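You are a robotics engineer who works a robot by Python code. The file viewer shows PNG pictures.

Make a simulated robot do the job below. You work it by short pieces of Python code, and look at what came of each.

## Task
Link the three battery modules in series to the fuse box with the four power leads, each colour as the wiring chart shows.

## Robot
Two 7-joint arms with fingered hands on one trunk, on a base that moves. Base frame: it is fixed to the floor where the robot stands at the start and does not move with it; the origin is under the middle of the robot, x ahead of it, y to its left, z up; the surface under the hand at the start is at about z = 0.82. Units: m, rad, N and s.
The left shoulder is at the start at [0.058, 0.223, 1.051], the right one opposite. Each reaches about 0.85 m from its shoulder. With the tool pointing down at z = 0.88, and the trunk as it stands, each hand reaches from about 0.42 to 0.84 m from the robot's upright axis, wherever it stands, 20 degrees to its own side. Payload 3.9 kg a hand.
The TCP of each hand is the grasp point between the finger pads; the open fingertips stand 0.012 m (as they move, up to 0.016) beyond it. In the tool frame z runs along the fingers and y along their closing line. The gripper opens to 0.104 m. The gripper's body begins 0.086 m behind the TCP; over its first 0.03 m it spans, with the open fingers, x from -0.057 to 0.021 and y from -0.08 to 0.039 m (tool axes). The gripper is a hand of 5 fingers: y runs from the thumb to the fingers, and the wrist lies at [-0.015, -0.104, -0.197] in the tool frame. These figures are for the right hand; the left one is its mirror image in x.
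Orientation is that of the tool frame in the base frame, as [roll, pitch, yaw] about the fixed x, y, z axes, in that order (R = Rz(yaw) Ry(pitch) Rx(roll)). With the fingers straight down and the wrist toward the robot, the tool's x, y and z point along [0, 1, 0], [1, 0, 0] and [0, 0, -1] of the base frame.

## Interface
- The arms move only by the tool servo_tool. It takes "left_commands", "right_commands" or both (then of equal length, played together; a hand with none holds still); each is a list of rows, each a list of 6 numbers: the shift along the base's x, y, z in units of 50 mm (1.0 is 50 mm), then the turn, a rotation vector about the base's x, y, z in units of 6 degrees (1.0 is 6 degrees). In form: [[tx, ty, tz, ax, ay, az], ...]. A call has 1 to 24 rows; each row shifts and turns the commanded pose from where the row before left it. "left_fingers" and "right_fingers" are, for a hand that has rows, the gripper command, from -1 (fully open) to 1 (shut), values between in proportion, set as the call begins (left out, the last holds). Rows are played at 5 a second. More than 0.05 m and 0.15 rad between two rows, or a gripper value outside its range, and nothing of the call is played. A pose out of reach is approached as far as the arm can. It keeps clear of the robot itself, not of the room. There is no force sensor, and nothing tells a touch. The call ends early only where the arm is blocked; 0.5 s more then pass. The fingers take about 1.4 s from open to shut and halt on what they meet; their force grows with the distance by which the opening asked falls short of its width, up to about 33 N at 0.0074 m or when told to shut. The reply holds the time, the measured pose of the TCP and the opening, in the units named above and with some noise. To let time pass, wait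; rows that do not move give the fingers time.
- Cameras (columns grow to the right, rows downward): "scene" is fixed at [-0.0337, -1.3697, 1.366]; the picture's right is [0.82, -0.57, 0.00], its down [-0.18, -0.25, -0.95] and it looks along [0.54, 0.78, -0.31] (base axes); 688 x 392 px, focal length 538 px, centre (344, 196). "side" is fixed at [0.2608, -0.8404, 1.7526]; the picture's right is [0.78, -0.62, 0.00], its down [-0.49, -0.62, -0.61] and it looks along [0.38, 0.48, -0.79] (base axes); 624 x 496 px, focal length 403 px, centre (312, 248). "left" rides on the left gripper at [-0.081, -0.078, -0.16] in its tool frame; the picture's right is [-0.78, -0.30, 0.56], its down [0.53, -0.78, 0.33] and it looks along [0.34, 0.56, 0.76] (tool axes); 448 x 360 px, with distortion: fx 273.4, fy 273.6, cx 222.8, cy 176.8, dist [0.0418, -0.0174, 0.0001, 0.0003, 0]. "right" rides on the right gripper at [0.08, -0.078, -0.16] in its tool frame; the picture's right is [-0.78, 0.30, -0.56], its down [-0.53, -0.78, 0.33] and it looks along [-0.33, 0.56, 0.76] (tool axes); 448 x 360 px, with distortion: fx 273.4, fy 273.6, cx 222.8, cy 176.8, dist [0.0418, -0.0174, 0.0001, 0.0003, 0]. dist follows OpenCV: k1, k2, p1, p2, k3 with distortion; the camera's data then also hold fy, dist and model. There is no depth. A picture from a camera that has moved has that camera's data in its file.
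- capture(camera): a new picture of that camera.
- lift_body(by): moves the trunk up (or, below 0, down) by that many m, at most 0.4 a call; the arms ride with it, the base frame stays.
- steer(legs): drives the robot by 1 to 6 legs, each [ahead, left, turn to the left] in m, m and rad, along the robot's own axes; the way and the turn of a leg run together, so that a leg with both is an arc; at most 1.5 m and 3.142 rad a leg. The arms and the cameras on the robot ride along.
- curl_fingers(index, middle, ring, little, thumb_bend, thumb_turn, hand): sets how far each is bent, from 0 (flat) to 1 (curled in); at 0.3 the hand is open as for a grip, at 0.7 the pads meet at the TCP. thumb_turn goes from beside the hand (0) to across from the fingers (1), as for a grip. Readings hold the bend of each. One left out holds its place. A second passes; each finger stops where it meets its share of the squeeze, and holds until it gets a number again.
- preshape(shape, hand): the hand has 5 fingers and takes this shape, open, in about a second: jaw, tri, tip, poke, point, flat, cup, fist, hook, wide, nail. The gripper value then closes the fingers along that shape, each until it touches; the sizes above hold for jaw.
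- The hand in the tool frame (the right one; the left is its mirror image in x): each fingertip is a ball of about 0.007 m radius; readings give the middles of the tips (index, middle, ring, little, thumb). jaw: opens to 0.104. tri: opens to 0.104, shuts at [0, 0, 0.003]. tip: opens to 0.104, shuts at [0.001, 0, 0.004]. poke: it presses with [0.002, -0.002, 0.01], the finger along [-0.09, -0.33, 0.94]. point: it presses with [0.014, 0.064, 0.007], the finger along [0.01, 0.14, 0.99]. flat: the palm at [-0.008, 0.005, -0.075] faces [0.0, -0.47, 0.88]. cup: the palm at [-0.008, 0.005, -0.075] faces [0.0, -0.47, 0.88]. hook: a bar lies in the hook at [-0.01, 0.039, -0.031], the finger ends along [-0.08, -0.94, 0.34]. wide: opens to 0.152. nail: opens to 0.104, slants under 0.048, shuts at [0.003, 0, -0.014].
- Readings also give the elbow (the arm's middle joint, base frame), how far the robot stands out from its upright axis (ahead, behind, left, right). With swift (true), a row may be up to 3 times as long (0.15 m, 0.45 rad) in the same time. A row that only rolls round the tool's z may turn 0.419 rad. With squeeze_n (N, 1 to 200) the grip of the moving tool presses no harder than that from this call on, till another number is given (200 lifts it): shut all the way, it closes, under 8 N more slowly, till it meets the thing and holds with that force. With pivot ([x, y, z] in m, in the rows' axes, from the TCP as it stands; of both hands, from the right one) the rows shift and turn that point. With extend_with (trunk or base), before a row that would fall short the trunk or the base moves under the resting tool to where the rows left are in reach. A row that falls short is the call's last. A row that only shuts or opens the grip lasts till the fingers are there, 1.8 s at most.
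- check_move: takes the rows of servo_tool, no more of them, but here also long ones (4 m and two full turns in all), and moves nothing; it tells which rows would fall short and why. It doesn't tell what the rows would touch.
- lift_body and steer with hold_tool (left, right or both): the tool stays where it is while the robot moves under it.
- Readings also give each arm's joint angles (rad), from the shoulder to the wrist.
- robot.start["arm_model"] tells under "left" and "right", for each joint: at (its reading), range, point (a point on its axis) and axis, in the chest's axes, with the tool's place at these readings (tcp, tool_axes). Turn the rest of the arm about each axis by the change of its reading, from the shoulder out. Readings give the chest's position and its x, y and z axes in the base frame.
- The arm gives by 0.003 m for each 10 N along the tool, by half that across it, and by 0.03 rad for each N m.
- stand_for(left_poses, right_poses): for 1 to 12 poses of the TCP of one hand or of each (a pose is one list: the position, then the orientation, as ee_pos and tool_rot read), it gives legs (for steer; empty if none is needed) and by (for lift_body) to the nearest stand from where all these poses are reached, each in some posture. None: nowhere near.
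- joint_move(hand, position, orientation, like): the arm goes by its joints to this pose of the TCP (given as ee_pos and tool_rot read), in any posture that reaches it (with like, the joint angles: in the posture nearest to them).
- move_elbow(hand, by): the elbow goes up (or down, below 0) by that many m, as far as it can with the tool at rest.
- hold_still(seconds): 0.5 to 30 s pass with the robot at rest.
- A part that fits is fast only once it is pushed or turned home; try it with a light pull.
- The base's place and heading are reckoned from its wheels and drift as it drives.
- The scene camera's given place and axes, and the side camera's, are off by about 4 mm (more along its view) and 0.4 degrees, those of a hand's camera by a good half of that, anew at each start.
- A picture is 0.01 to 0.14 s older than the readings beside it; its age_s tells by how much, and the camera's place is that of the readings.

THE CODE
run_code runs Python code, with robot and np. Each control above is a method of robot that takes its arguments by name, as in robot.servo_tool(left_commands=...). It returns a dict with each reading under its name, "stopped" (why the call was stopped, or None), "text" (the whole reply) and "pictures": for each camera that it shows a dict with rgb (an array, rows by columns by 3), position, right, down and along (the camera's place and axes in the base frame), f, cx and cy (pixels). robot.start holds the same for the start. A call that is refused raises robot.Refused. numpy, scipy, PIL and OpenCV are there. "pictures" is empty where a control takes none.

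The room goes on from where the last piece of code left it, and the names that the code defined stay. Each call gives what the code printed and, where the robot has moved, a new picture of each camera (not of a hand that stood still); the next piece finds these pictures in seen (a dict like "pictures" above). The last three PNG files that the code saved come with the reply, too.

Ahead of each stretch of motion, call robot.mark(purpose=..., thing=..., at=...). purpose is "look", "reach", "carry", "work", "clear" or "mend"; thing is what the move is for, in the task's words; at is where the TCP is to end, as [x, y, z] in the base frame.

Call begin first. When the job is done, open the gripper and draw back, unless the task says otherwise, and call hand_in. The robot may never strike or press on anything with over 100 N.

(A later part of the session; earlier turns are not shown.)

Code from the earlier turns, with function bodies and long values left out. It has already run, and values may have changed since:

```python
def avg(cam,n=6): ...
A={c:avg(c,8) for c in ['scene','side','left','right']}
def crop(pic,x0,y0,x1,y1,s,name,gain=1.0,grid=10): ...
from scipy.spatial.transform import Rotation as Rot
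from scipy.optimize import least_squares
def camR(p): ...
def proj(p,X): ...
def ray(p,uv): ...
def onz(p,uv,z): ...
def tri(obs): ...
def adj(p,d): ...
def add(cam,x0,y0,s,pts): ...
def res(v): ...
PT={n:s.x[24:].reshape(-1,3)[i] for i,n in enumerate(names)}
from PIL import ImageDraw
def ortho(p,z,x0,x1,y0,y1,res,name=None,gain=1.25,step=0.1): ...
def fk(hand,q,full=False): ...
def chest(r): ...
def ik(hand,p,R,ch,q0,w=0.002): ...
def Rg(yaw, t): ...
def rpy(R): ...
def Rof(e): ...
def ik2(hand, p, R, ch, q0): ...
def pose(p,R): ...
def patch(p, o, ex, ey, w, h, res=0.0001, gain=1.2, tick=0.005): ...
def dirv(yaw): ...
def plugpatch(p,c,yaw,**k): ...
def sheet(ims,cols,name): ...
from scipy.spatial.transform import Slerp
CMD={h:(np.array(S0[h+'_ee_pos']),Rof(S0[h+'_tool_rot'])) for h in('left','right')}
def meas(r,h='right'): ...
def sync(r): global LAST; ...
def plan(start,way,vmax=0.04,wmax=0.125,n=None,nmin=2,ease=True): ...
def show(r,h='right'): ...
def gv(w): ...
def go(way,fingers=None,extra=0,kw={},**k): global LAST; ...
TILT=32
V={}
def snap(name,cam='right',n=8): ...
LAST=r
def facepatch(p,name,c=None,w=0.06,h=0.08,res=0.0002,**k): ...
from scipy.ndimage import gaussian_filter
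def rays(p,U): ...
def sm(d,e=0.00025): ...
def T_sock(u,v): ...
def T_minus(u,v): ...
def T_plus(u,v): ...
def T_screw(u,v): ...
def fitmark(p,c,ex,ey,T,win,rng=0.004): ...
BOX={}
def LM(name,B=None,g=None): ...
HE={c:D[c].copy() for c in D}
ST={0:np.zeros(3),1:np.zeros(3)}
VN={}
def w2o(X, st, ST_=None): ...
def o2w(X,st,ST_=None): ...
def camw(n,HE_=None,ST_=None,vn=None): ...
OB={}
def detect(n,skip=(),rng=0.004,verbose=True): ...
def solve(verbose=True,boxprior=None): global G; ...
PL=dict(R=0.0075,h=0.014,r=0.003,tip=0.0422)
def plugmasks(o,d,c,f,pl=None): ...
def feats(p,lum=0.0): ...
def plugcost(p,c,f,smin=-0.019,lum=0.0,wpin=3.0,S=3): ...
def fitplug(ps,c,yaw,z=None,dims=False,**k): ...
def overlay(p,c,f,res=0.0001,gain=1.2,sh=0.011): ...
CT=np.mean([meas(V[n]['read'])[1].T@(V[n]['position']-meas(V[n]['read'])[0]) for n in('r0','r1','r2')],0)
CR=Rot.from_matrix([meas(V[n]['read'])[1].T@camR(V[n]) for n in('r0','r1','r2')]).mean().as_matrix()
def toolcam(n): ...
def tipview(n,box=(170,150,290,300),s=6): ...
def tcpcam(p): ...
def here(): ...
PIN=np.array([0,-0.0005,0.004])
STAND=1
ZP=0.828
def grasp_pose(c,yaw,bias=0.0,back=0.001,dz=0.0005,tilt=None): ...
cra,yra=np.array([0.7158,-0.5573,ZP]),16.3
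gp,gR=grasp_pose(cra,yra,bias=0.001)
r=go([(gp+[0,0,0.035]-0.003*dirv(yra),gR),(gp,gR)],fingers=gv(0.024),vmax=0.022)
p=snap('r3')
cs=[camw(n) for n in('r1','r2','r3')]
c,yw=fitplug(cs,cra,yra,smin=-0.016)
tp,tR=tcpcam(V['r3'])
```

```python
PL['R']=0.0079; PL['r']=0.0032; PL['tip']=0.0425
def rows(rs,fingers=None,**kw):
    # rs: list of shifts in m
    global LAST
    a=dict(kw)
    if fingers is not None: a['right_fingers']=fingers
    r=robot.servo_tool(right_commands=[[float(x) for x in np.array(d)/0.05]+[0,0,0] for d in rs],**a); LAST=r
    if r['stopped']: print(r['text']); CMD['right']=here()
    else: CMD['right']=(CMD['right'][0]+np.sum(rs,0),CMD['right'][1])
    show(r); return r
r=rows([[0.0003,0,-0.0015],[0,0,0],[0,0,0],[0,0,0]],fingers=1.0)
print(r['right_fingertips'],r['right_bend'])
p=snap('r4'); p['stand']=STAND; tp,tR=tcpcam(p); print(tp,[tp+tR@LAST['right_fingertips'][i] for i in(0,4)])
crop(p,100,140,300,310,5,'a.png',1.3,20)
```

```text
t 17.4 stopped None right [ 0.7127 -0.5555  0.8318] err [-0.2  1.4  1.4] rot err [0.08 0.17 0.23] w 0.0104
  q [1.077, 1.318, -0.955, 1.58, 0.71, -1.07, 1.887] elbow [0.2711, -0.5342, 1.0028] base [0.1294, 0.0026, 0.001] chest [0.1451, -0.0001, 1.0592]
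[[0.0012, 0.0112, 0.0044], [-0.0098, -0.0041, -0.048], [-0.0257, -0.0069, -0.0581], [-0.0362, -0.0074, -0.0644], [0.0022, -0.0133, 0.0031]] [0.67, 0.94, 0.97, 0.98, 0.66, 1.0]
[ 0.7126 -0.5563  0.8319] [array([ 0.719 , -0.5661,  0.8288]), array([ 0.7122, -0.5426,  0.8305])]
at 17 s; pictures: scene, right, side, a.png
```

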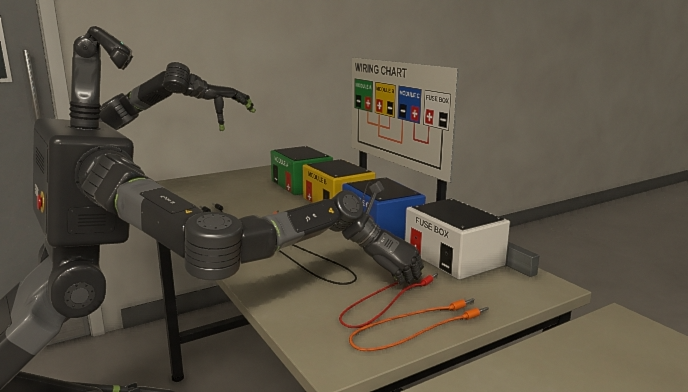

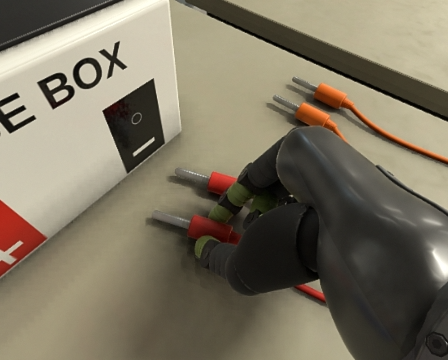

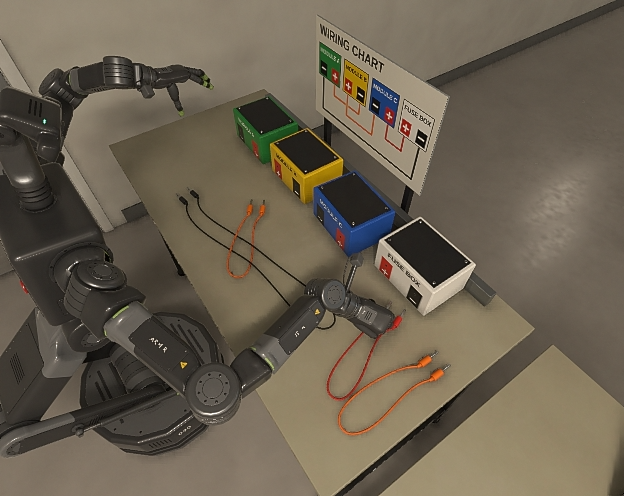

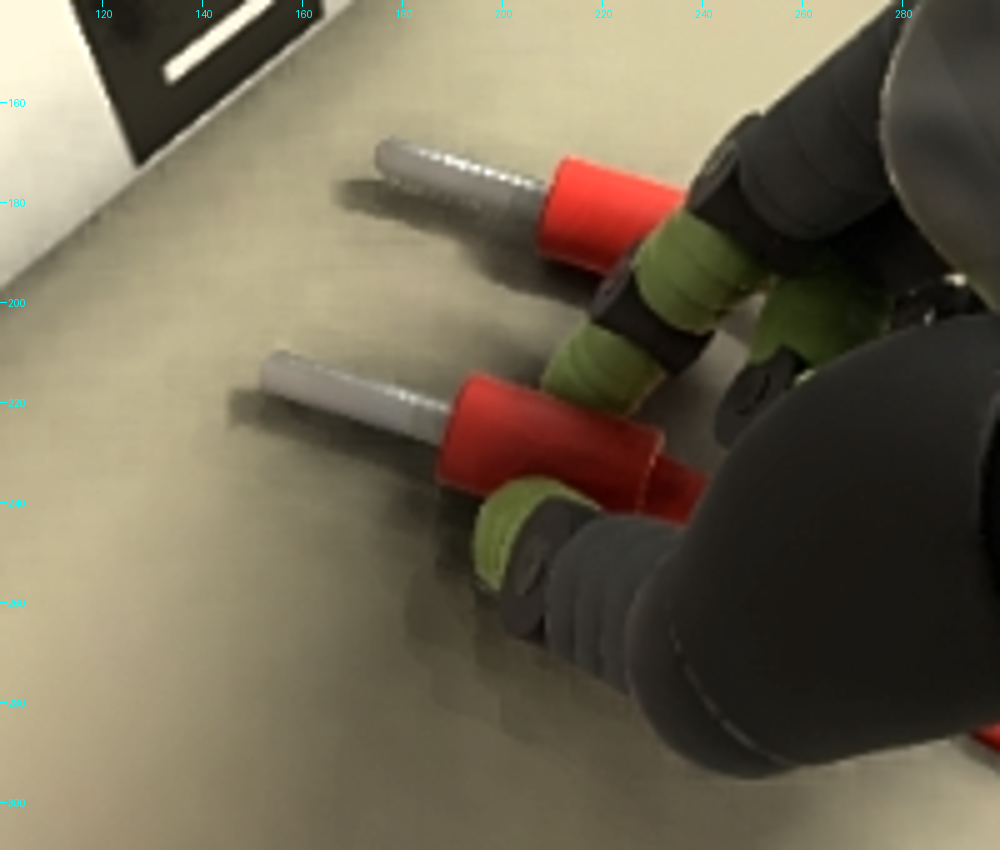

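```python
def inhand(n,c0,f0,z_fixed=True,lum=0.0,smin=0.008):
    pass
c,yw=fitplug([camw('r4')],cra,yra,z=ZP,smin=0.009); print(c,yw)
tp,tR=tcpcam(V['r4']); cT=tR.T@(w2o(c,1)-tp); fT=tR.T@dirv(yw+np.degrees(ST[1][2])); print(cT,fT)
robot.mark(purpose='carry',thing='red lead, first plug to module C +',at=[0.756,-0.315,0.873])
r=rows([[0,0,0.005],[0,0,0.008],[-0.001,0.002,0.012],[-0.002,0.005,0.012]])
print(r['right_fingertips'],r['right_bend'])
p=snap('r5'); p['stand']=STAND
sheet([overlay(toolcam(n),cT,fT,gain=1.4) for n in('r4','r5')],1,'a.png')
q=snap('s5','scene'); crop(q,380,230,460,300,10,'b.png',1.5)
```

```text
[ 0.7165 -0.5557  0.828 ] 15.794248122183216
[ 0.0014 -0.0003  0.0055] [0.8496 0.0114 0.5273]
t 18.8 stopped None right [ 0.7083 -0.5487  0.8655] err [-1.6  1.2 -1.9] rot err [-0.02  0.32  0.2 ] w 0.0097
  q [1.126, 1.332, -0.915, 1.63, 0.747, -1.164, 1.848] elbow [0.2694, -0.5383, 1.0098] base [0.1294, 0.0025, 0.001] chest [0.1463, -0.0008, 1.0596]
[[0.0071, 0.0097, 0.0038], [-0.0077, -0.0023, -0.0591], [-0.0249, -0.0047, -0.0661], [-0.0376, -0.0047, -0.0711], [-0.0018, -0.0127, 0.0031]] [0.67, 1.0, 1.0, 1.0, 0.66, 1.0]
at 19 s; pictures: scene, right, side, a.png, b.png
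```

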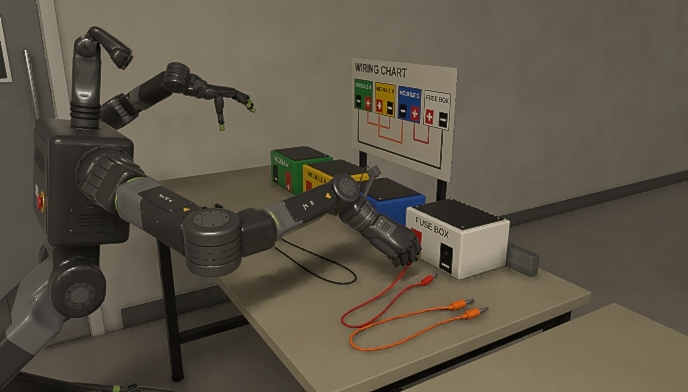

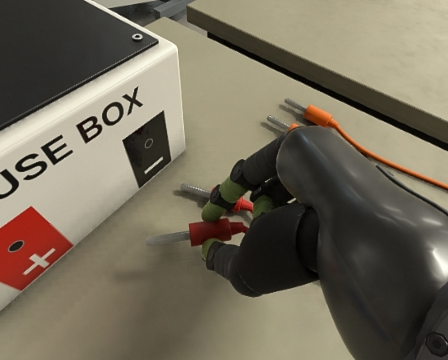

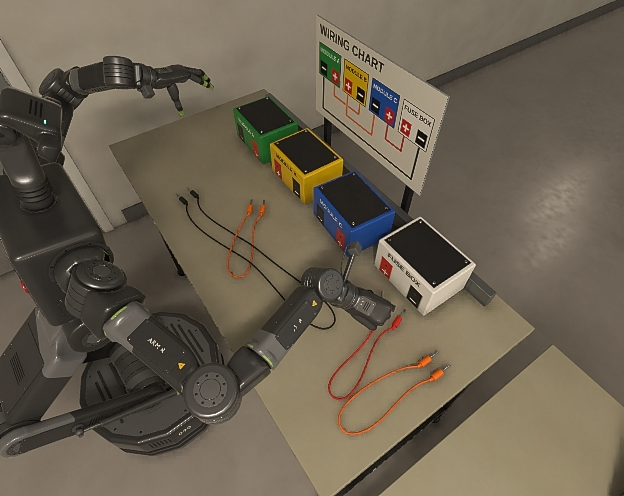

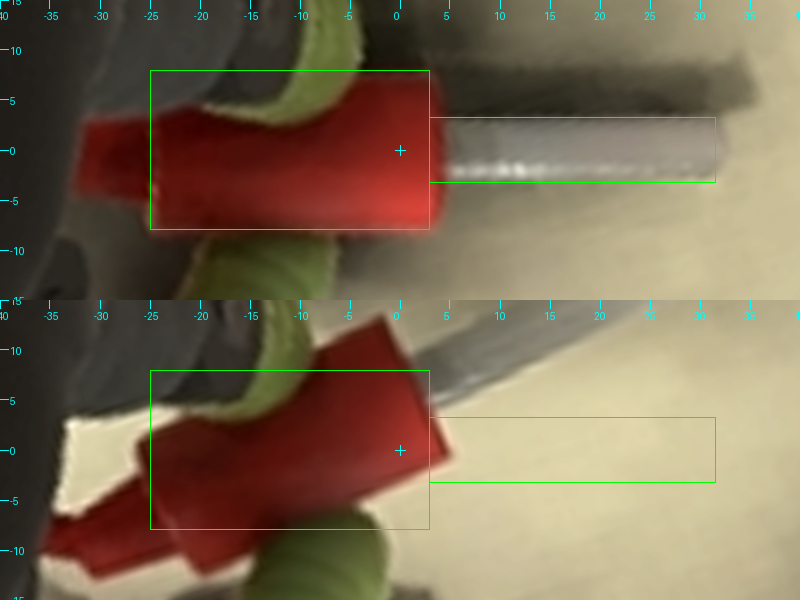

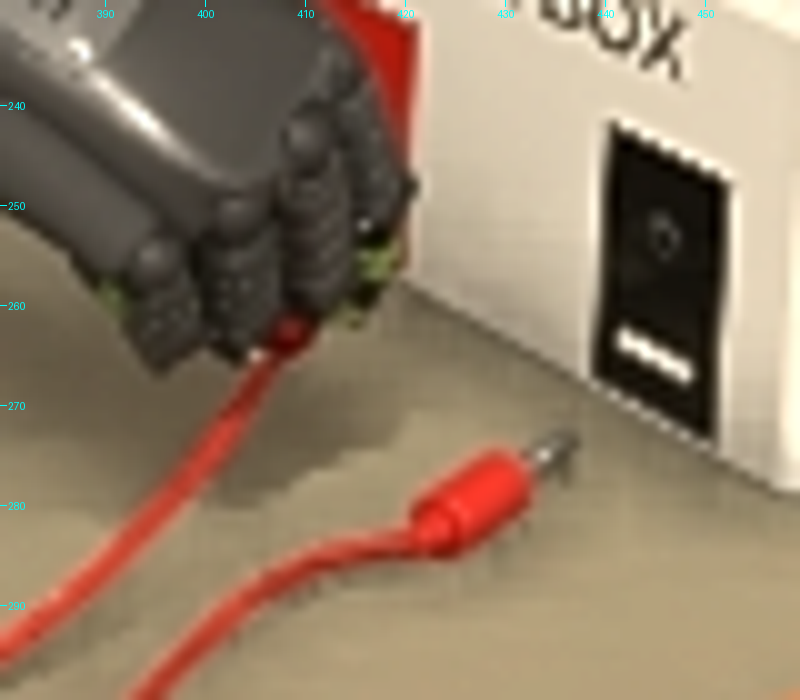

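```python
def ins_pose(sock,gap,cT,fT,tilt=None):
    # tool pose that puts the pin's tip 'gap' in front of the socket, pin along the box's normal
    yo=BOX[sock[0]][2]+np.degrees(ST[STAND][2]); f=dirv(yo); R0=Rg(yo,tilt or TILT)
    g=R0@fT; yaw=np.degrees(np.arctan2(g[1],g[0])); R1=Rot.from_rotvec([0,0,np.radians(yo-yaw)]).as_matrix()@R0
    g=R1@fT; ax=np.cross(g,f); R=Rot.from_rotvec(ax/max(np.linalg.norm(ax),1e-9)*np.arcsin(min(1,np.linalg.norm(ax)))).as_matrix()@R1
    tip=w2o(LM(sock),STAND)-gap*f
    return tip-R@(cT+PL['tip']*fT),R
pp,pR=ins_pose('C+',0.035,cT,fT); print(pp)
mid=(CMD['right'][0]+pp)/2+[-0.005,0,0.025]
r=go([(mid,Slerp([0,1],Rot.from_matrix([CMD['right'][1],pR]))(0.5).as_matrix()),(pp,pR)],fingers=1.0,kw=dict(squeeze_n=12),vmax=0.03)
print(r['right_fingertips'],r['right_bend'])
p=snap('r6'); p['stand']=STAND
sheet([overlay(toolcam(n),cT,fT,gain=1.4) for n in('r5','r6')],1,'a.png')
crop(p,60,100,300,310,4,'b.png',1.3,20)
```

```text
[ 0.6916 -0.3064  0.8735]
t 22.1 stopped None right [ 0.6918 -0.3055  0.8731] err [ 0.2  0.9 -0.4] rot err [-0.06  0.15  0.06] w 0.0082
  q [1.641, 0.805, -1.499, 1.881, 0.77, -2.011, 2.782] elbow [0.4257, -0.4444, 1.0292] base [0.1294, 0.0025, 0.001] chest [0.1472, 0.0015, 1.0576]
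[[0.0012, 0.0121, 0.0053], [-0.0087, -0.0023, -0.0581], [-0.0252, -0.004, -0.0651], [-0.0368, -0.005, -0.0693], [0.0022, -0.014, 0.0025]] [0.65, 1.0, 1.0, 1.0, 0.66, 1.0]
at 22 s; pictures: scene, right, side, a.png, b.png
```

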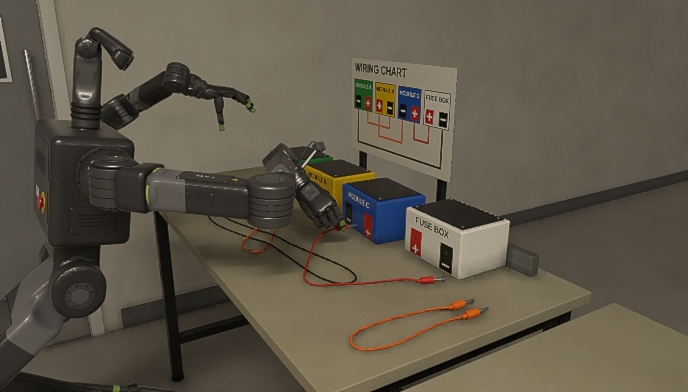

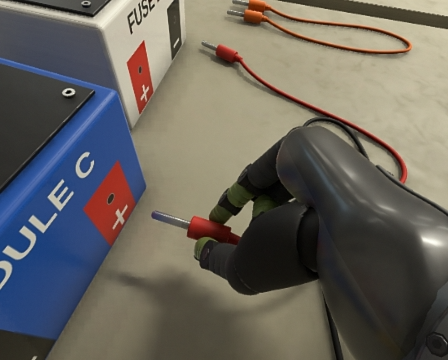

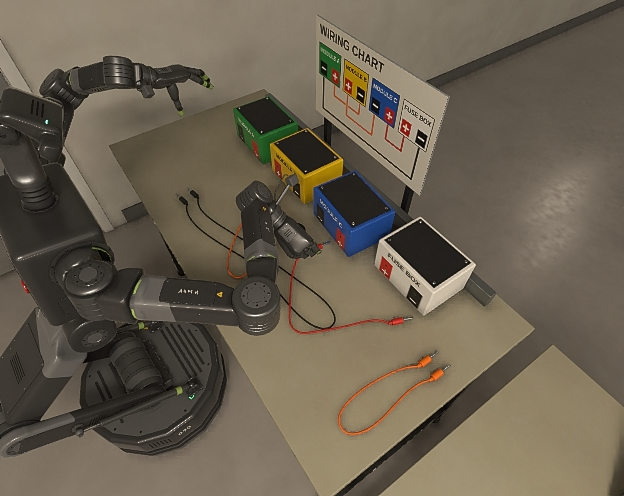

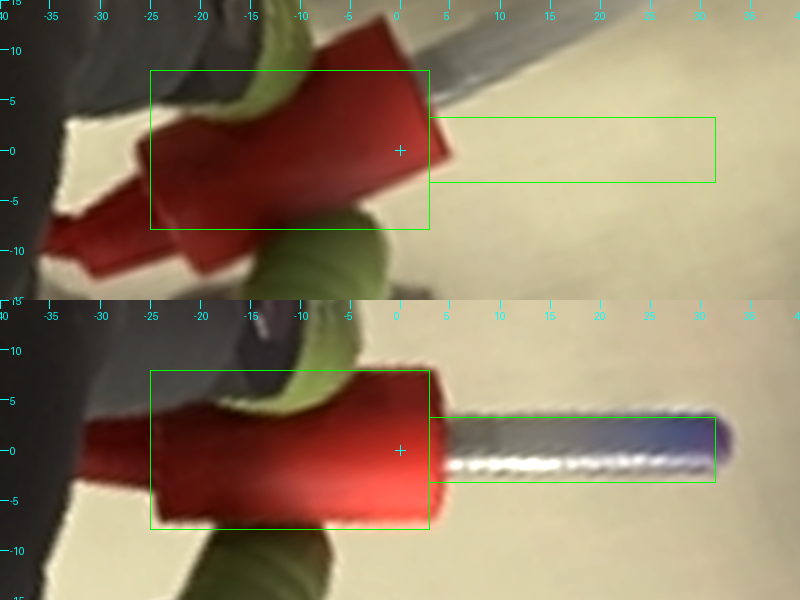

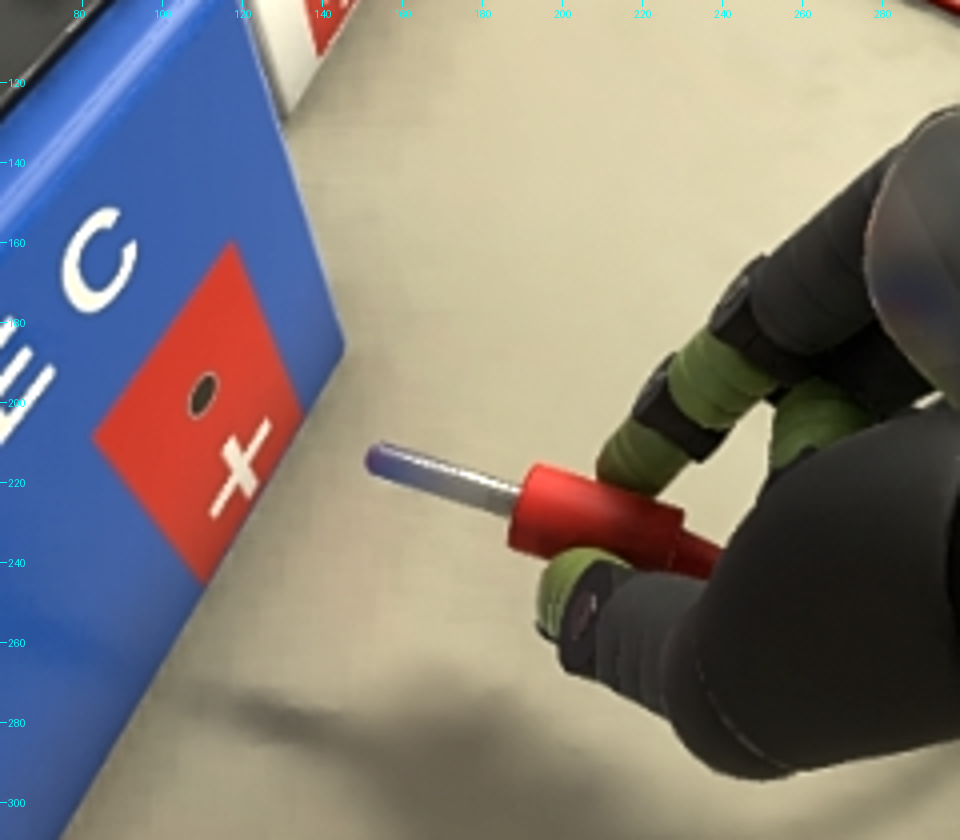

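```python
detect('r6'); solve()
def outline(im,p,box,s,c,f,col=(0,255,0)):
    d=ImageDraw.Draw(im); e=np.cross(f,c-p['position']); e/=np.linalg.norm(e); g=np.cross(f,e)
    U=lambda X:[tuple((u-box[:2])*s) for u in proj(p,np.array(X))]
    for s1,s2,R in((-PL['h'],PL['h'],PL['R']),(PL['h'],PL['tip']-PL['r'],PL['r'])):
        for sg in(1,-1): d.line(U([c+s1*f+sg*R*e,c+s2*f+sg*R*e]),fill=col)
    th=np.linspace(0,2*np.pi,30)
    for s1 in(-PL['h'],PL['h']): d.line(U([c+s1*f+PL['R']*(e*np.cos(t)+g*np.sin(t)) for t in th]),fill=col)
    t0=c+(PL['tip']-PL['r'])*f; v=t0-p['position']; g2=np.cross(v,e); g2/=np.linalg.norm(g2)
    d.line(U([t0+PL['r']*(e*np.cos(t)+g2*np.sin(t)) for t in th]),fill=col)
def ring(im,p,box,s,sock,col=(255,255,0)):
    d=ImageDraw.Draw(im); l=dirv(BOX[sock[0]][2]+90)
    d.line([tuple((u-box[:2])*s) for u in proj(p,np.array([LM(sock)+0.0042*(l*np.cos(t)+np.array([0,0,1])*np.sin(t)) for t in np.linspace(0,2*np.pi,30)]))],fill=col)
def plugworld(n,cT,fT):
    # through the calibrated camera, so that errors of the camera cancel
    q=toolcam(n); p=camw(n); M=camR(p)@camR(q).T
    return p['position']+M@(cT-q['position']),M@fT
def zoom(p,c,f,sock=None,half=0.05,px=600,gain=1.3,draw=True):
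    m=c+0.025*f; uv=proj(p,m)[0]; hw=int(half*p['f']/((m-p['position'])@p['along']))
    box=np.array([int(uv[0])-hw,int(uv[1])-int(hw*.7),int(uv[0])+hw,int(uv[1])+int(hw*.7)]); s=px/(2*hw)
    im=crop(p,*box,s,None,gain,0)
    if draw:
        outline(im,p,box,s,c,f)
        if sock: ring(im,p,box,s,sock)
    return im
def fixed(cam):
    p=snap('tmp',cam); del V['tmp']; return adj(p,HE[cam]+VN[{'scene':'sc','side':'si'}[cam]])
fs,fd=fixed('scene'),fixed('side')
c,f=plugworld('r6',cT,fT); print(c,f,c+PL['tip']*f-LM('C+'))
sheet([zoom(q,c,f,'C+',draw=dr) for q in(camw('r6'),fs,fd) for dr in(False,True)],2,'a.png')
```

```text
r6 C+(0.94 1.4 -4.3) C+s(0.93 1.0 -4.5) F+(0.94 3.2 -3.3) F+s(0.90 2.7 -3.6) F-(0.76 5.1 -3.4) F-s(0.96 4.0 -3.3) CFR(0.88 -2.0 0.3)
r1 vn [ 0.2 -0.1  0.1  0.2  0.2  0.2] FBR(-0.6,0.1) rms 0.17
l1 vn [ 0.   0.2  0.2 -0.6  0.3 -0.9] BFR(-0.1,0.4) rms 0.14
r2 vn [ 0.   0.2 -0.3 -0.9 -0.1  0.3]  rms 0.09
l2 vn [-0.1  0.  -0.1 -0.1 -0.3  0.2]  rms 0.12
sc vn [ 0.  -0.   0.   0.1 -0.1 -0.1] CBR(0.7,-0.3) FBR(-0.1,-0.4) FFR(-0.1,-0.4) AFR(0.7,0.4) B+(0.4,-0.1) rms 0.23
si vn [-0.  -0.   0.  -0.  -0.1  0. ] ABR(-0.0,-0.4) CFR(-0.1,-0.8) FBR(-0.1,-0.7) FFR(0.4,-0.4) F-(0.3,0.7) C+(0.3,0.4) rms 0.29
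l0 vn [ 0.1 -0.1 -0.1  0.6 -0.1  0.6] BBR(-0.5,0.4) ABR(-0.4,0.1) AFR(-0.9,-0.5) rms 0.25
r0 vn [-0.  -0.1 -0.2  1.  -0.7  0.1] FBL(-0.2,-1.0) FBR(-0.5,-1.0) FFR(-0.3,-0.8) rms 0.34
r3 vn [ 0.4  0.3  0.1 -0.5  0.9 -0.2]  rms 0.04
r6 vn [-0.5 -0.3  0.3  0.5 -0.4 -0.3]  rms 0.12
{'scene': array([ 1.5, -0.5,  0.9,  4.2, -2.2, -2.5]), 'side': array([-0.3, -4.4,  1.7, -1.1, -3.4,  0.5]), 'left': array([-0.1,  2. , -2.2, -1.2, -0.7,  0.1]), 'right': array([ 1.1, -0.9,  2.2,  3.5, -1.1,  1.4])}
{0: array([0., 0., 0.]), 1: array([-0.6,  0.4,  2.3])}
{'A': array([ 0.8073,  0.224 , -5.1246]), 'B': array([ 0.8014, -0.018 , -3.6672]), 'C': array([ 0.7796, -0.2621, -7.8731]), 'F': array([ 0.7998, -0.5235, -3.6831])}
{'zs': 0.8698, 'zt': 0.9397, 'dsign': 0.0296, 'hw': 0.055, 'sw': 0.0801, 'sf': 0.0201, 'sb': 0.1301}
[ 0.6951 -0.3064  0.8694] [ 0.9901 -0.14   -0.0035] [-0.0349  0.0042 -0.0005]
at 22 s; pictures: a.png
```

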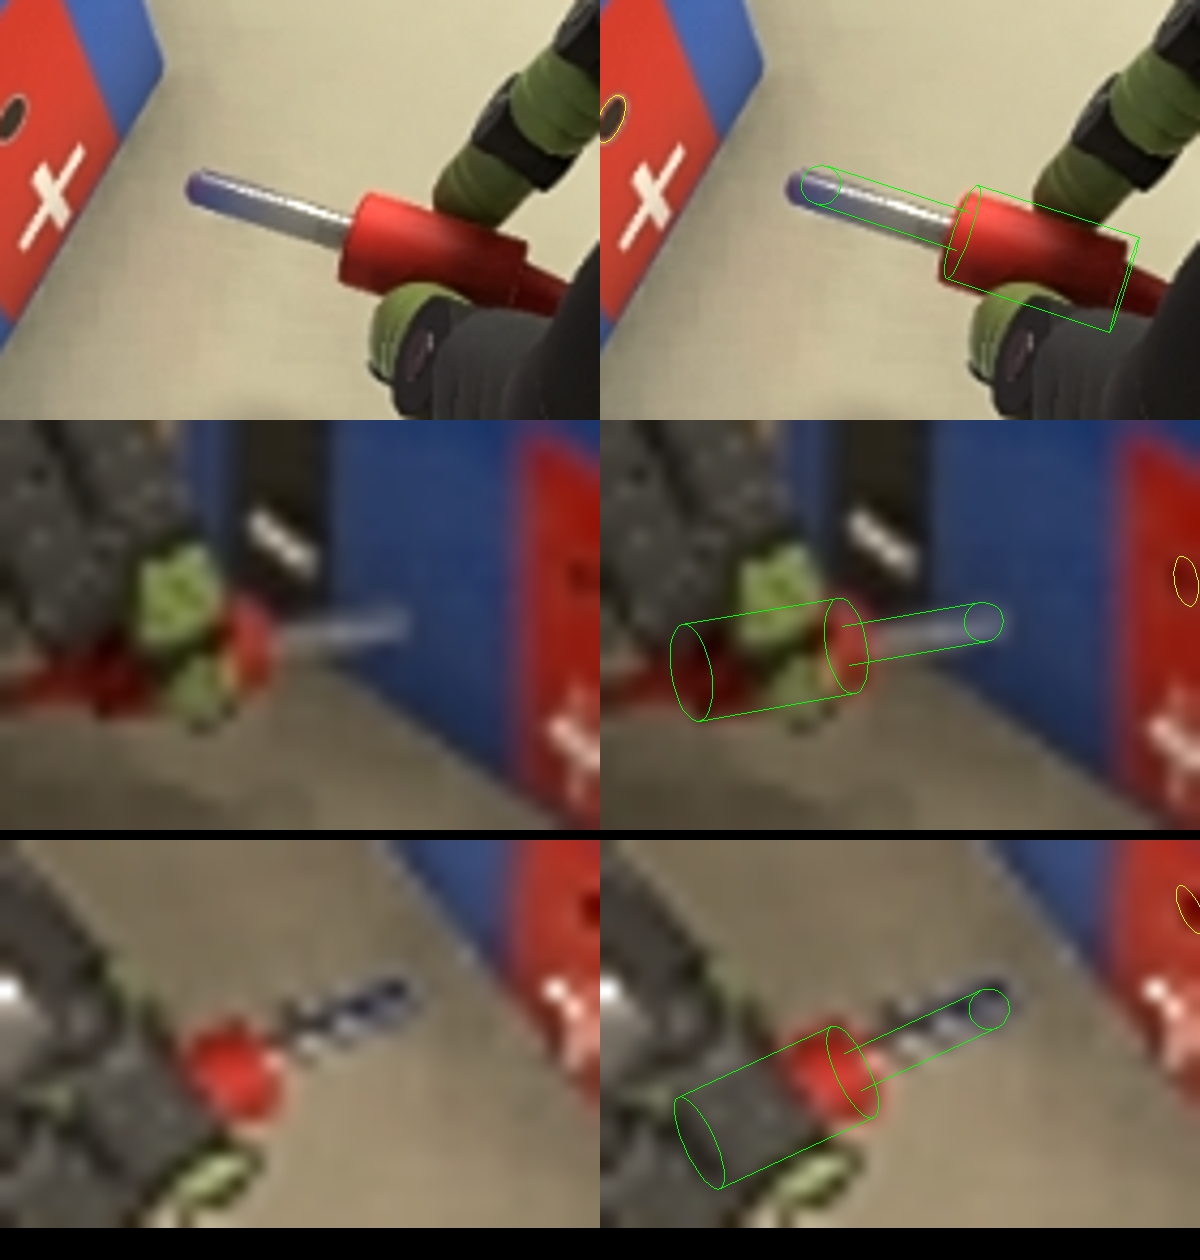

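```python
def viewcost(p,c,f,bg=None,smin=0.009,S=3,blur=0.6,smax=0.048):
    H,W=p['rgb'].shape[:2]; e=np.cross(f,c-p['position']); e/=np.linalg.norm(e)
    cs=proj(p,np.array([c+a*f+b*e for a in(smin-0.004,0.054) for b in(-0.014,0.014)]))
    x0,y0=np.maximum(np.floor(cs.min(0)).astype(int)-2,0); x1,y1=np.minimum(np.ceil(cs.max(0)).astype(int)+2,[W,H])
    gx,gy=np.meshgrid(x0+(np.arange((x1-x0)*S)+.5)/S,y0+(np.arange((y1-y0)*S)+.5)/S); d=rays(p,np.stack([gx.ravel(),gy.ravel()],1))
    _,_,dist,s0=plugmasks(p['position'],d,c,f); ds=lambda a:a.reshape(gx.shape)[1::S,1::S]
    ee=ds(d@e)*np.linalg.norm(c-p['position'])
    dist,s0=ds(dist),ds(s0); mar=0.0025 if bg is None else 0.005
    m=(s0>smin)&(s0<smax)&(dist<np.where(s0<0.0185,PL['R']+mar,PL['r']+mar))
    Y=np.sqrt(p['rgbf'][y0:y1,x0:x1][m]+4); s=(s0[m]-0.028)/0.015; ee=ee[m]/0.008
    BG=None if bg is None else np.sqrt(bg[y0:y1,x0:x1][m]+4.)
    def r(c,f):
        b,pn,_,_=plugmasks(p['position'],d,c,f); b,pn=[gaussian_filter(t.reshape(gx.shape),blur*S)[1::S,1::S][m] for t in(b,pn)]; o=1-b-pn; out=[]
        for k in range(3):
            B=[o,o*s,o*ee,b,b*ee,pn,pn*s,pn*ee,pn*s*s] if BG is None else [o*BG[:,k],o,b,pn,pn*s]
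            B=np.stack(B,1); out.append(Y[:,k]-B@np.linalg.lstsq(B,Y[:,k],rcond=None)[0])
        return np.concatenate(out)
    return r
def fdir(y,pt): return dirv(y)*np.cos(np.radians(pt))+np.array([0,0,np.sin(np.radians(pt))])
def ang(f): return np.degrees(np.arctan2(f[1],f[0])),np.degrees(np.arcsin(f[2]))
def fit5(views,c,f,c_prior=None,sc=0.001,pitch_prior=None,sp=3.0,smax=0.048):
    y,pt=ang(f); c=np.array(c); cp=c.copy() if c_prior is None else c_prior; pp=pt if pitch_prior is None else pitch_prior
    for it in range(3):
        rs=[viewcost(p,c,fdir(y,pt),bg,smin,smax=smax) for p,bg,smin in views]; ws=[]
        for r in rs:
            e=r(c,fdir(y,pt)); ws.append(1/np.sqrt((e**2).mean())/4)
        def F(v):
            v=v-10; cc=c+v[:3]*1e-3; ff=fdir(y+v[3],pt+v[4]); dc=cc-cp; dc=dc-(dc@ff)*ff*0.8
            return np.concatenate([w*r(cc,ff) for r,w in zip(rs,ws)]+[dc/sc,[(pt+v[4]-pp)/sp]])
        s=least_squares(F,np.full(5,10.),diff_step=0.01,max_nfev=20); v=s.x-10; c=c+v[:3]*1e-3; y+=v[3]; pt+=v[4]
    return c,fdir(y,pt)
def pinchw(n):
    t=np.array(V[n]['read']['right_fingertips']); return plugworld(n,(t[0]+t[4])/2,fT)[0]
def rel(c,f,sock):
    yw=BOX[sock[0]][2]; d=c+PL['tip']*f-LM(sock); y,pt=ang(f)
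    return 'tip: ahead %.1f left %.1f up %.1f mm; yaw %.1f pitch %.1f'%(d@dirv(yw)*1e3,d@dirv(yw+90)*1e3,d[2]*1e3,y-yw,pt)
BG={'scene':A['scene']['rgb'].astype(float),'side':A['side']['rgb'].astype(float)}
c0,f0=plugworld('r6',cT,fT); print('pinch',pinchw('r6'))
for vs in([(camw('r6'),None,0.009)],[(camw('r6'),None,0.009),(fs,BG['scene'],0.012)],[(camw('r6'),None,0.009),(fs,BG['scene'],0.012),(fd,BG['side'],0.009)]):
    c,f=fit5(vs,c0,f0); print(c,rel(c,f,'C+'))
sheet([zoom(q,c,f,'C+') for q in(camw('r6'),fs,fd)],2,'a.png')
```

```text
pinch [ 0.6946 -0.3057  0.8709]
[ 0.6961 -0.3056  0.8699] tip: ahead -34.3 left 1.8 up 2.6 mm; yaw 1.8 pitch 3.5
[ 0.6965 -0.3067  0.8673] tip: ahead -33.7 left 0.7 up -0.2 mm; yaw 1.6 pitch 3.0
[ 0.6964 -0.3065  0.8676] tip: ahead -33.8 left 0.7 up -0.2 mm; yaw 1.4 pitch 2.6
at 22 s; pictures: a.png
```

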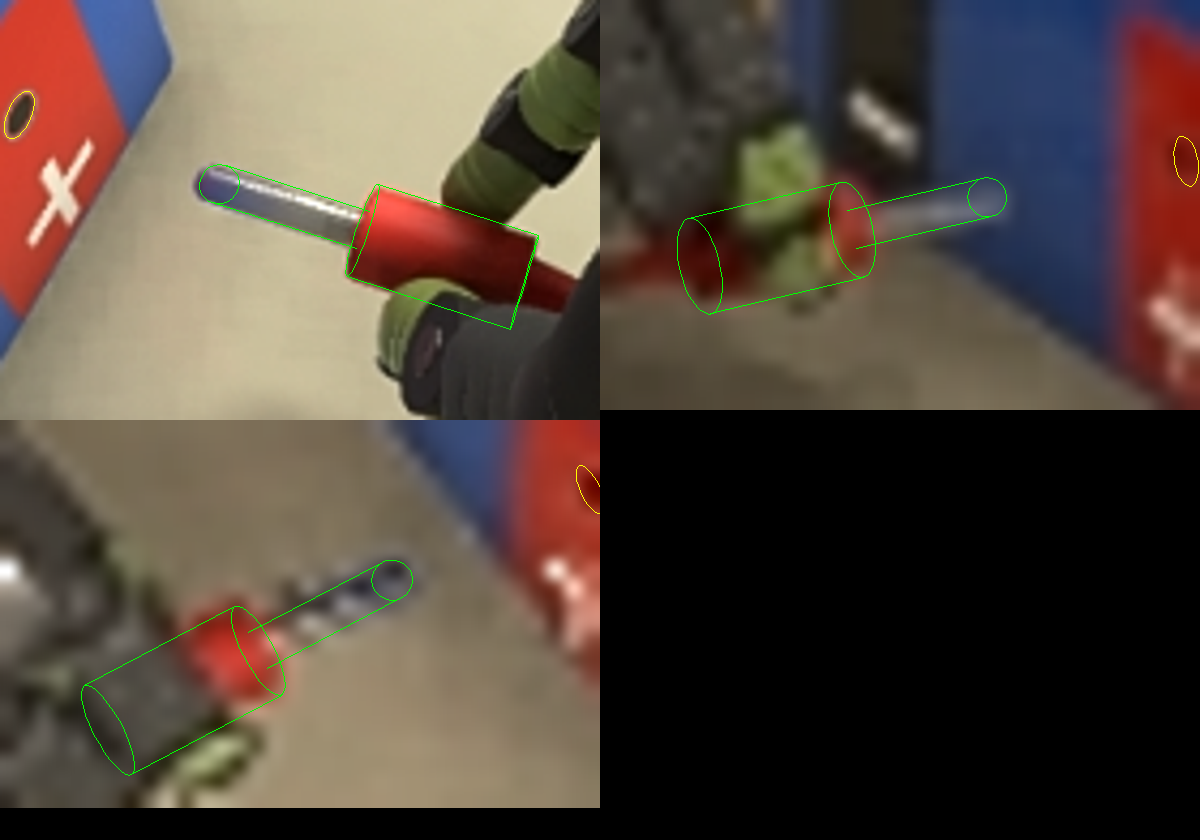

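```python
def aim(n,c,f,sock,gap,frac=1.0,off=(0,0)):
    # new commanded pose from the plug's measured world pose (c,f) in view n
    yw=BOX[sock[0]][2]; F=dirv(yw); ax=np.cross(f,F); dR=Rot.from_rotvec(ax*frac).as_matrix()
    tip=c+PL['tip']*f; want=LM(sock)-gap*F+off[0]*dirv(yw+90)+[0,0,off[1]]
    tp,tR=tcpcam(V[n]); tw=o2w(tp,STAND); new=want+dR@(tw-tip)
    Rz=Rot.from_rotvec([0,0,ST[STAND][2]]).as_matrix()
    return CMD['right'][0]+Rz@(new-tw),Rz@dR@Rz.T@CMD['right'][1]
c1=c+[0,0,0.0006]; f1=fdir(ang(f)[0]-0.3,1.5); print(rel(c1,f1,'C+'))
t=np.array(LAST['right_fingertips']); 
def totool(n,c,f):
    q=toolcam(n); p=camw(n); M=camR(p)@camR(q).T
    return q['position']+M.T@(c-p['position']),M.T@f
cT,fT=totool('r6',c1,f1)
r=go([aim('r6',c1,f1,'C+',0.003)],vmax=0.015)
def check(n,sock,cT,fT,skip=(),use=('scene','side'),smax=0.048,det=True):
    p=snap(n); p['stand']=STAND; VN[n]=np.zeros(6)
    if det:
        detect(n,skip=skip)
        if OB[n]: solve(False)
    fx={k:fixed(k) for k in('scene','side')}
    c0,f0=plugworld(n,cT,fT); print('carried over:',rel(c0,f0,sock))
    c,f=fit5([(camw(n),None,0.009)]+[(fx[k],BG[k],0.012) for k in use],c0,f0,sc=0.0007,sp=2,smax=smax); print('fit:',rel(c,f,sock))
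    sheet([zoom(camw(n),c,f,sock,draw=False),zoom(camw(n),c,f,sock)]+[zoom(fx[k],c,f,sock,draw=dr) for k in fx for dr in(False,True)],2,'a.png')
    return c,f
c,f=check('r7','C+',cT,fT,det=False,smax=0.04)
```

```text
tip: ahead -33.8 left 0.5 up -0.5 mm; yaw 1.1 pitch 1.5
t 23.2 stopped None right [ 0.7209 -0.3092  0.8743] err [-1.4  0.9 -0.9] rot err [-0.07  0.09 -0.23] w 0.0082
  q [1.648, 0.745, -1.491, 1.728, 0.764, -1.977, 2.712] elbow [0.4375, -0.4308, 1.0313] base [0.1294, 0.0025, 0.001] chest [0.1474, 0.0015, 1.0576]
carried over: tip: ahead -4.1 left 0.6 up 0.3 mm; yaw -0.2 pitch 0.1
fit: tip: ahead -4.6 left 0.1 up -1.4 mm; yaw -1.4 pitch -1.6
at 23 s; pictures: scene, right, side, a.png
```

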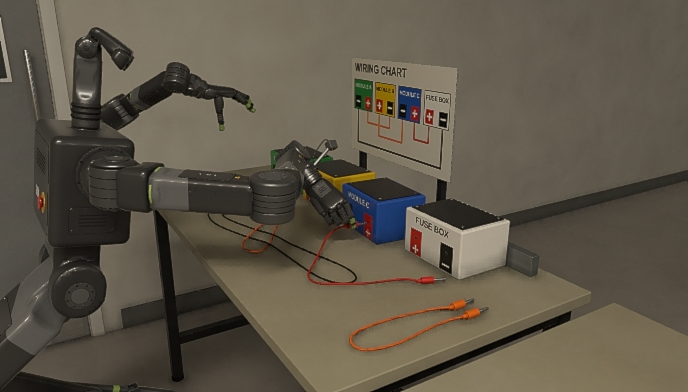

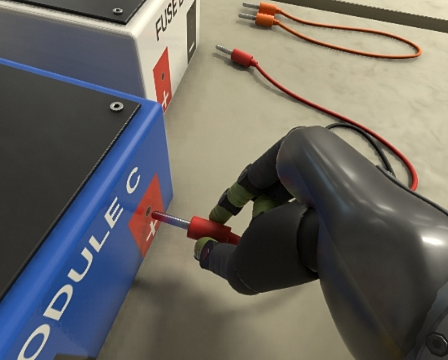

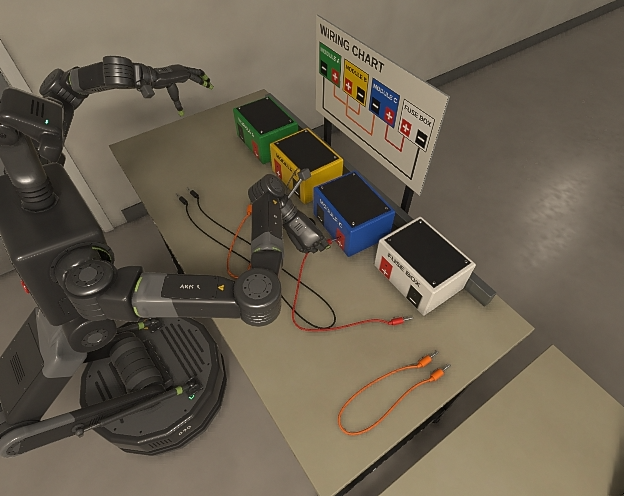

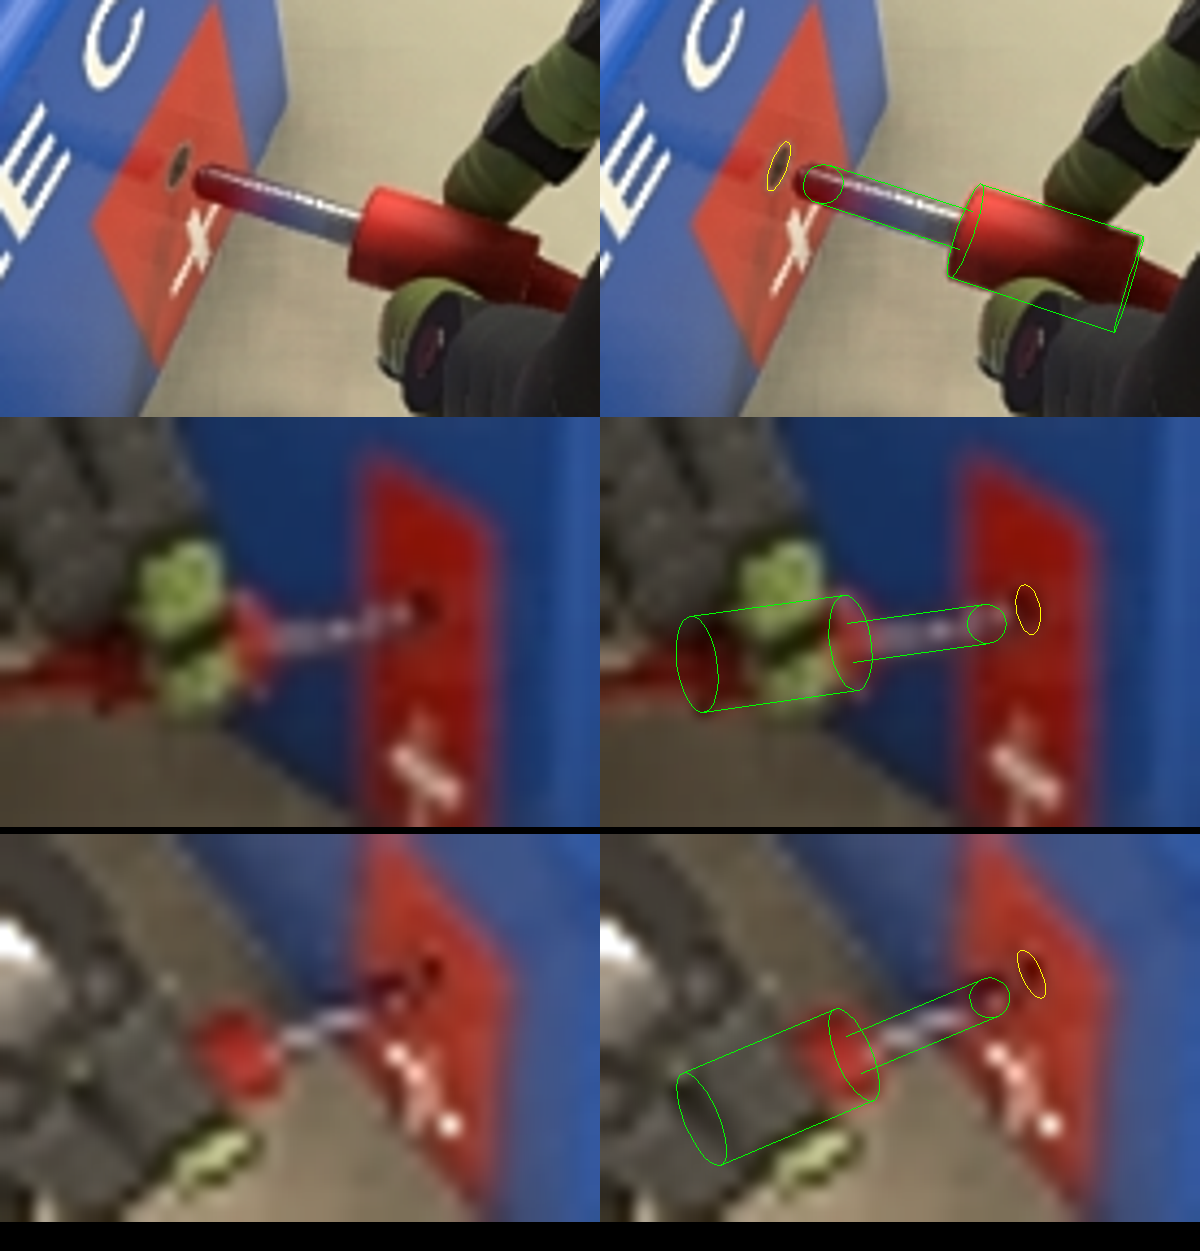

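```python
def axes(sock):
    yo=BOX[sock[0]][2]+np.degrees(ST[STAND][2]); return dirv(yo),dirv(yo+90),np.array([0,0,1.])
Fw,Lf,Up=axes('C+')
robot.mark(purpose='work',thing='red plug into module C +',at=list(map(float,CMD['right'][0]+0.034*Fw)))
r=rows([0.003*Fw-0.0003*Lf+0.0004*Up]+[0.004*Fw]*4)
print(r['right_fingertips'])
def look(n,sock,cT,fT,draw=True):
    p=snap(n); p['stand']=STAND; VN[n]=np.zeros(6); c,f=plugworld(n,cT,fT); print('if no slip:',rel(c,f,sock))
    fx={k:fixed(k) for k in('scene','side')}; q=camw(n)
    yw=BOX[sock[0]][2]; s=LM(sock); F=dirv(yw); e=np.cross(F,s-q['position']); e/=np.linalg.norm(e)
    im=patch(q,s-0.02*F,F,e,0.08,0.04,res=0.000133,gain=1.3)
    sheet([zoom(q,c,f,sock,draw=draw),im,zoom(fx['scene'],c,f,sock,draw=False),zoom(fx['side'],c,f,sock,draw=False)],2,'a.png')
look('r8','C+',cT,fT)
```

```text
t 24.6 stopped None right [ 0.7397 -0.3123  0.8759] err [-1.4  0.7  0.3] rot err [-0.07  0.09 -0.29] w 0.0104
  q [1.681, 0.719, -1.517, 1.648, 0.771, -1.934, 2.679] elbow [0.4447, -0.4209, 1.0364] base [0.1293, 0.0026, 0.001] chest [0.1483, 0.0012, 1.056]
[[0.0012, 0.0117, 0.0038], [-0.0087, -0.0023, -0.0581], [-0.0252, -0.004, -0.0651], [-0.0368, -0.005, -0.0693], [0.0011, -0.0141, 0.0034]]
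if no slip: tip: ahead 14.6 left 0.8 up 0.3 mm; yaw -0.1 pitch 0.1
at 25 s; pictures: scene, right, side, a.png
```

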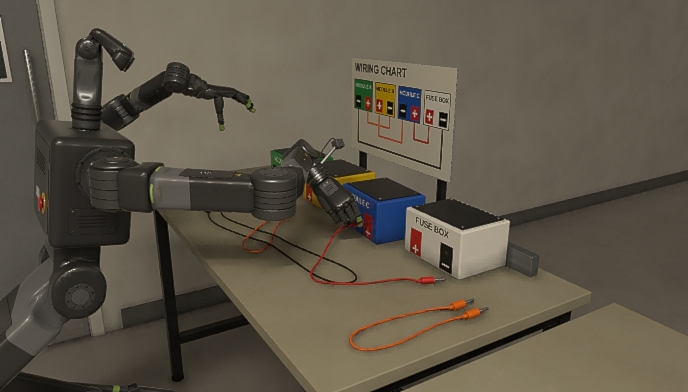

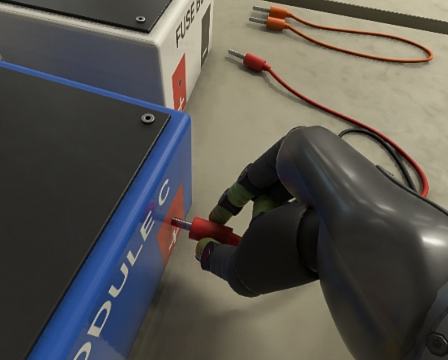

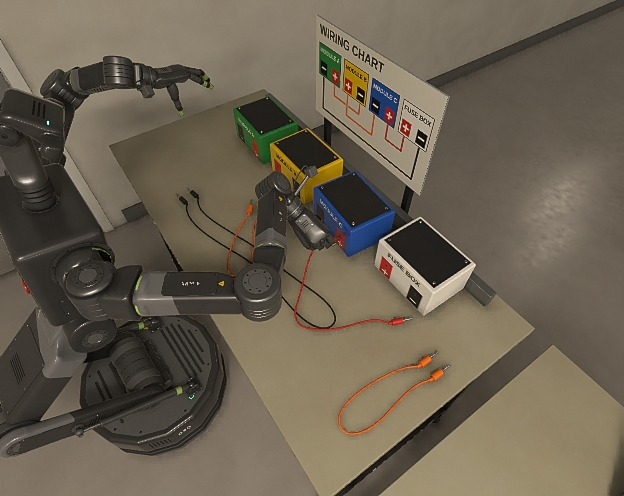

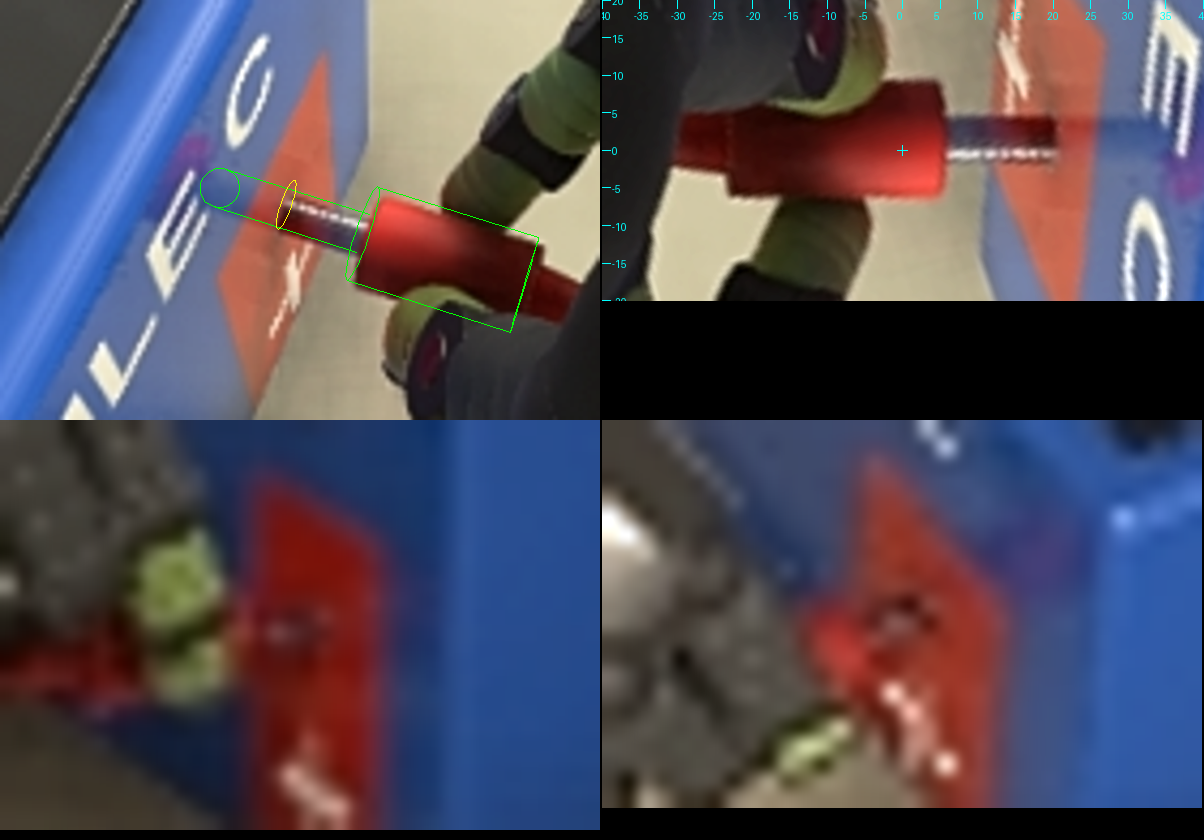

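```python
r=rows([0.004*Fw-0.0005*Lf]+[0.004*Fw]*2+[0.003*Fw]*2,fingers=1.0,squeeze_n=16)
print(r['right_fingertips'])
look('r9','C+',cT,fT)
```

```text
t 26.2 stopped None right [ 0.7573 -0.3139  0.8763] err [-1.5  2.   0.7] rot err [-0.17  0.1  -0.29] w 0.0096
  q [1.681, 0.688, -1.515, 1.564, 0.757, -1.899, 2.639] elbow [0.453, -0.4138, 1.0347] base [0.1294, 0.0025, 0.001] chest [0.1456, 0.0012, 1.0557]
[[0.0014, 0.0104, 0.0042], [-0.0078, -0.0021, -0.0591], [-0.025, -0.0045, -0.0659], [-0.0368, -0.005, -0.0693], [-0.0008, -0.0136, 0.0033]]
if no slip: tip: ahead 32.1 left -0.1 up 0.9 mm; yaw -0.3 pitch 0.1
at 26 s; pictures: scene, right, side, a.png
```

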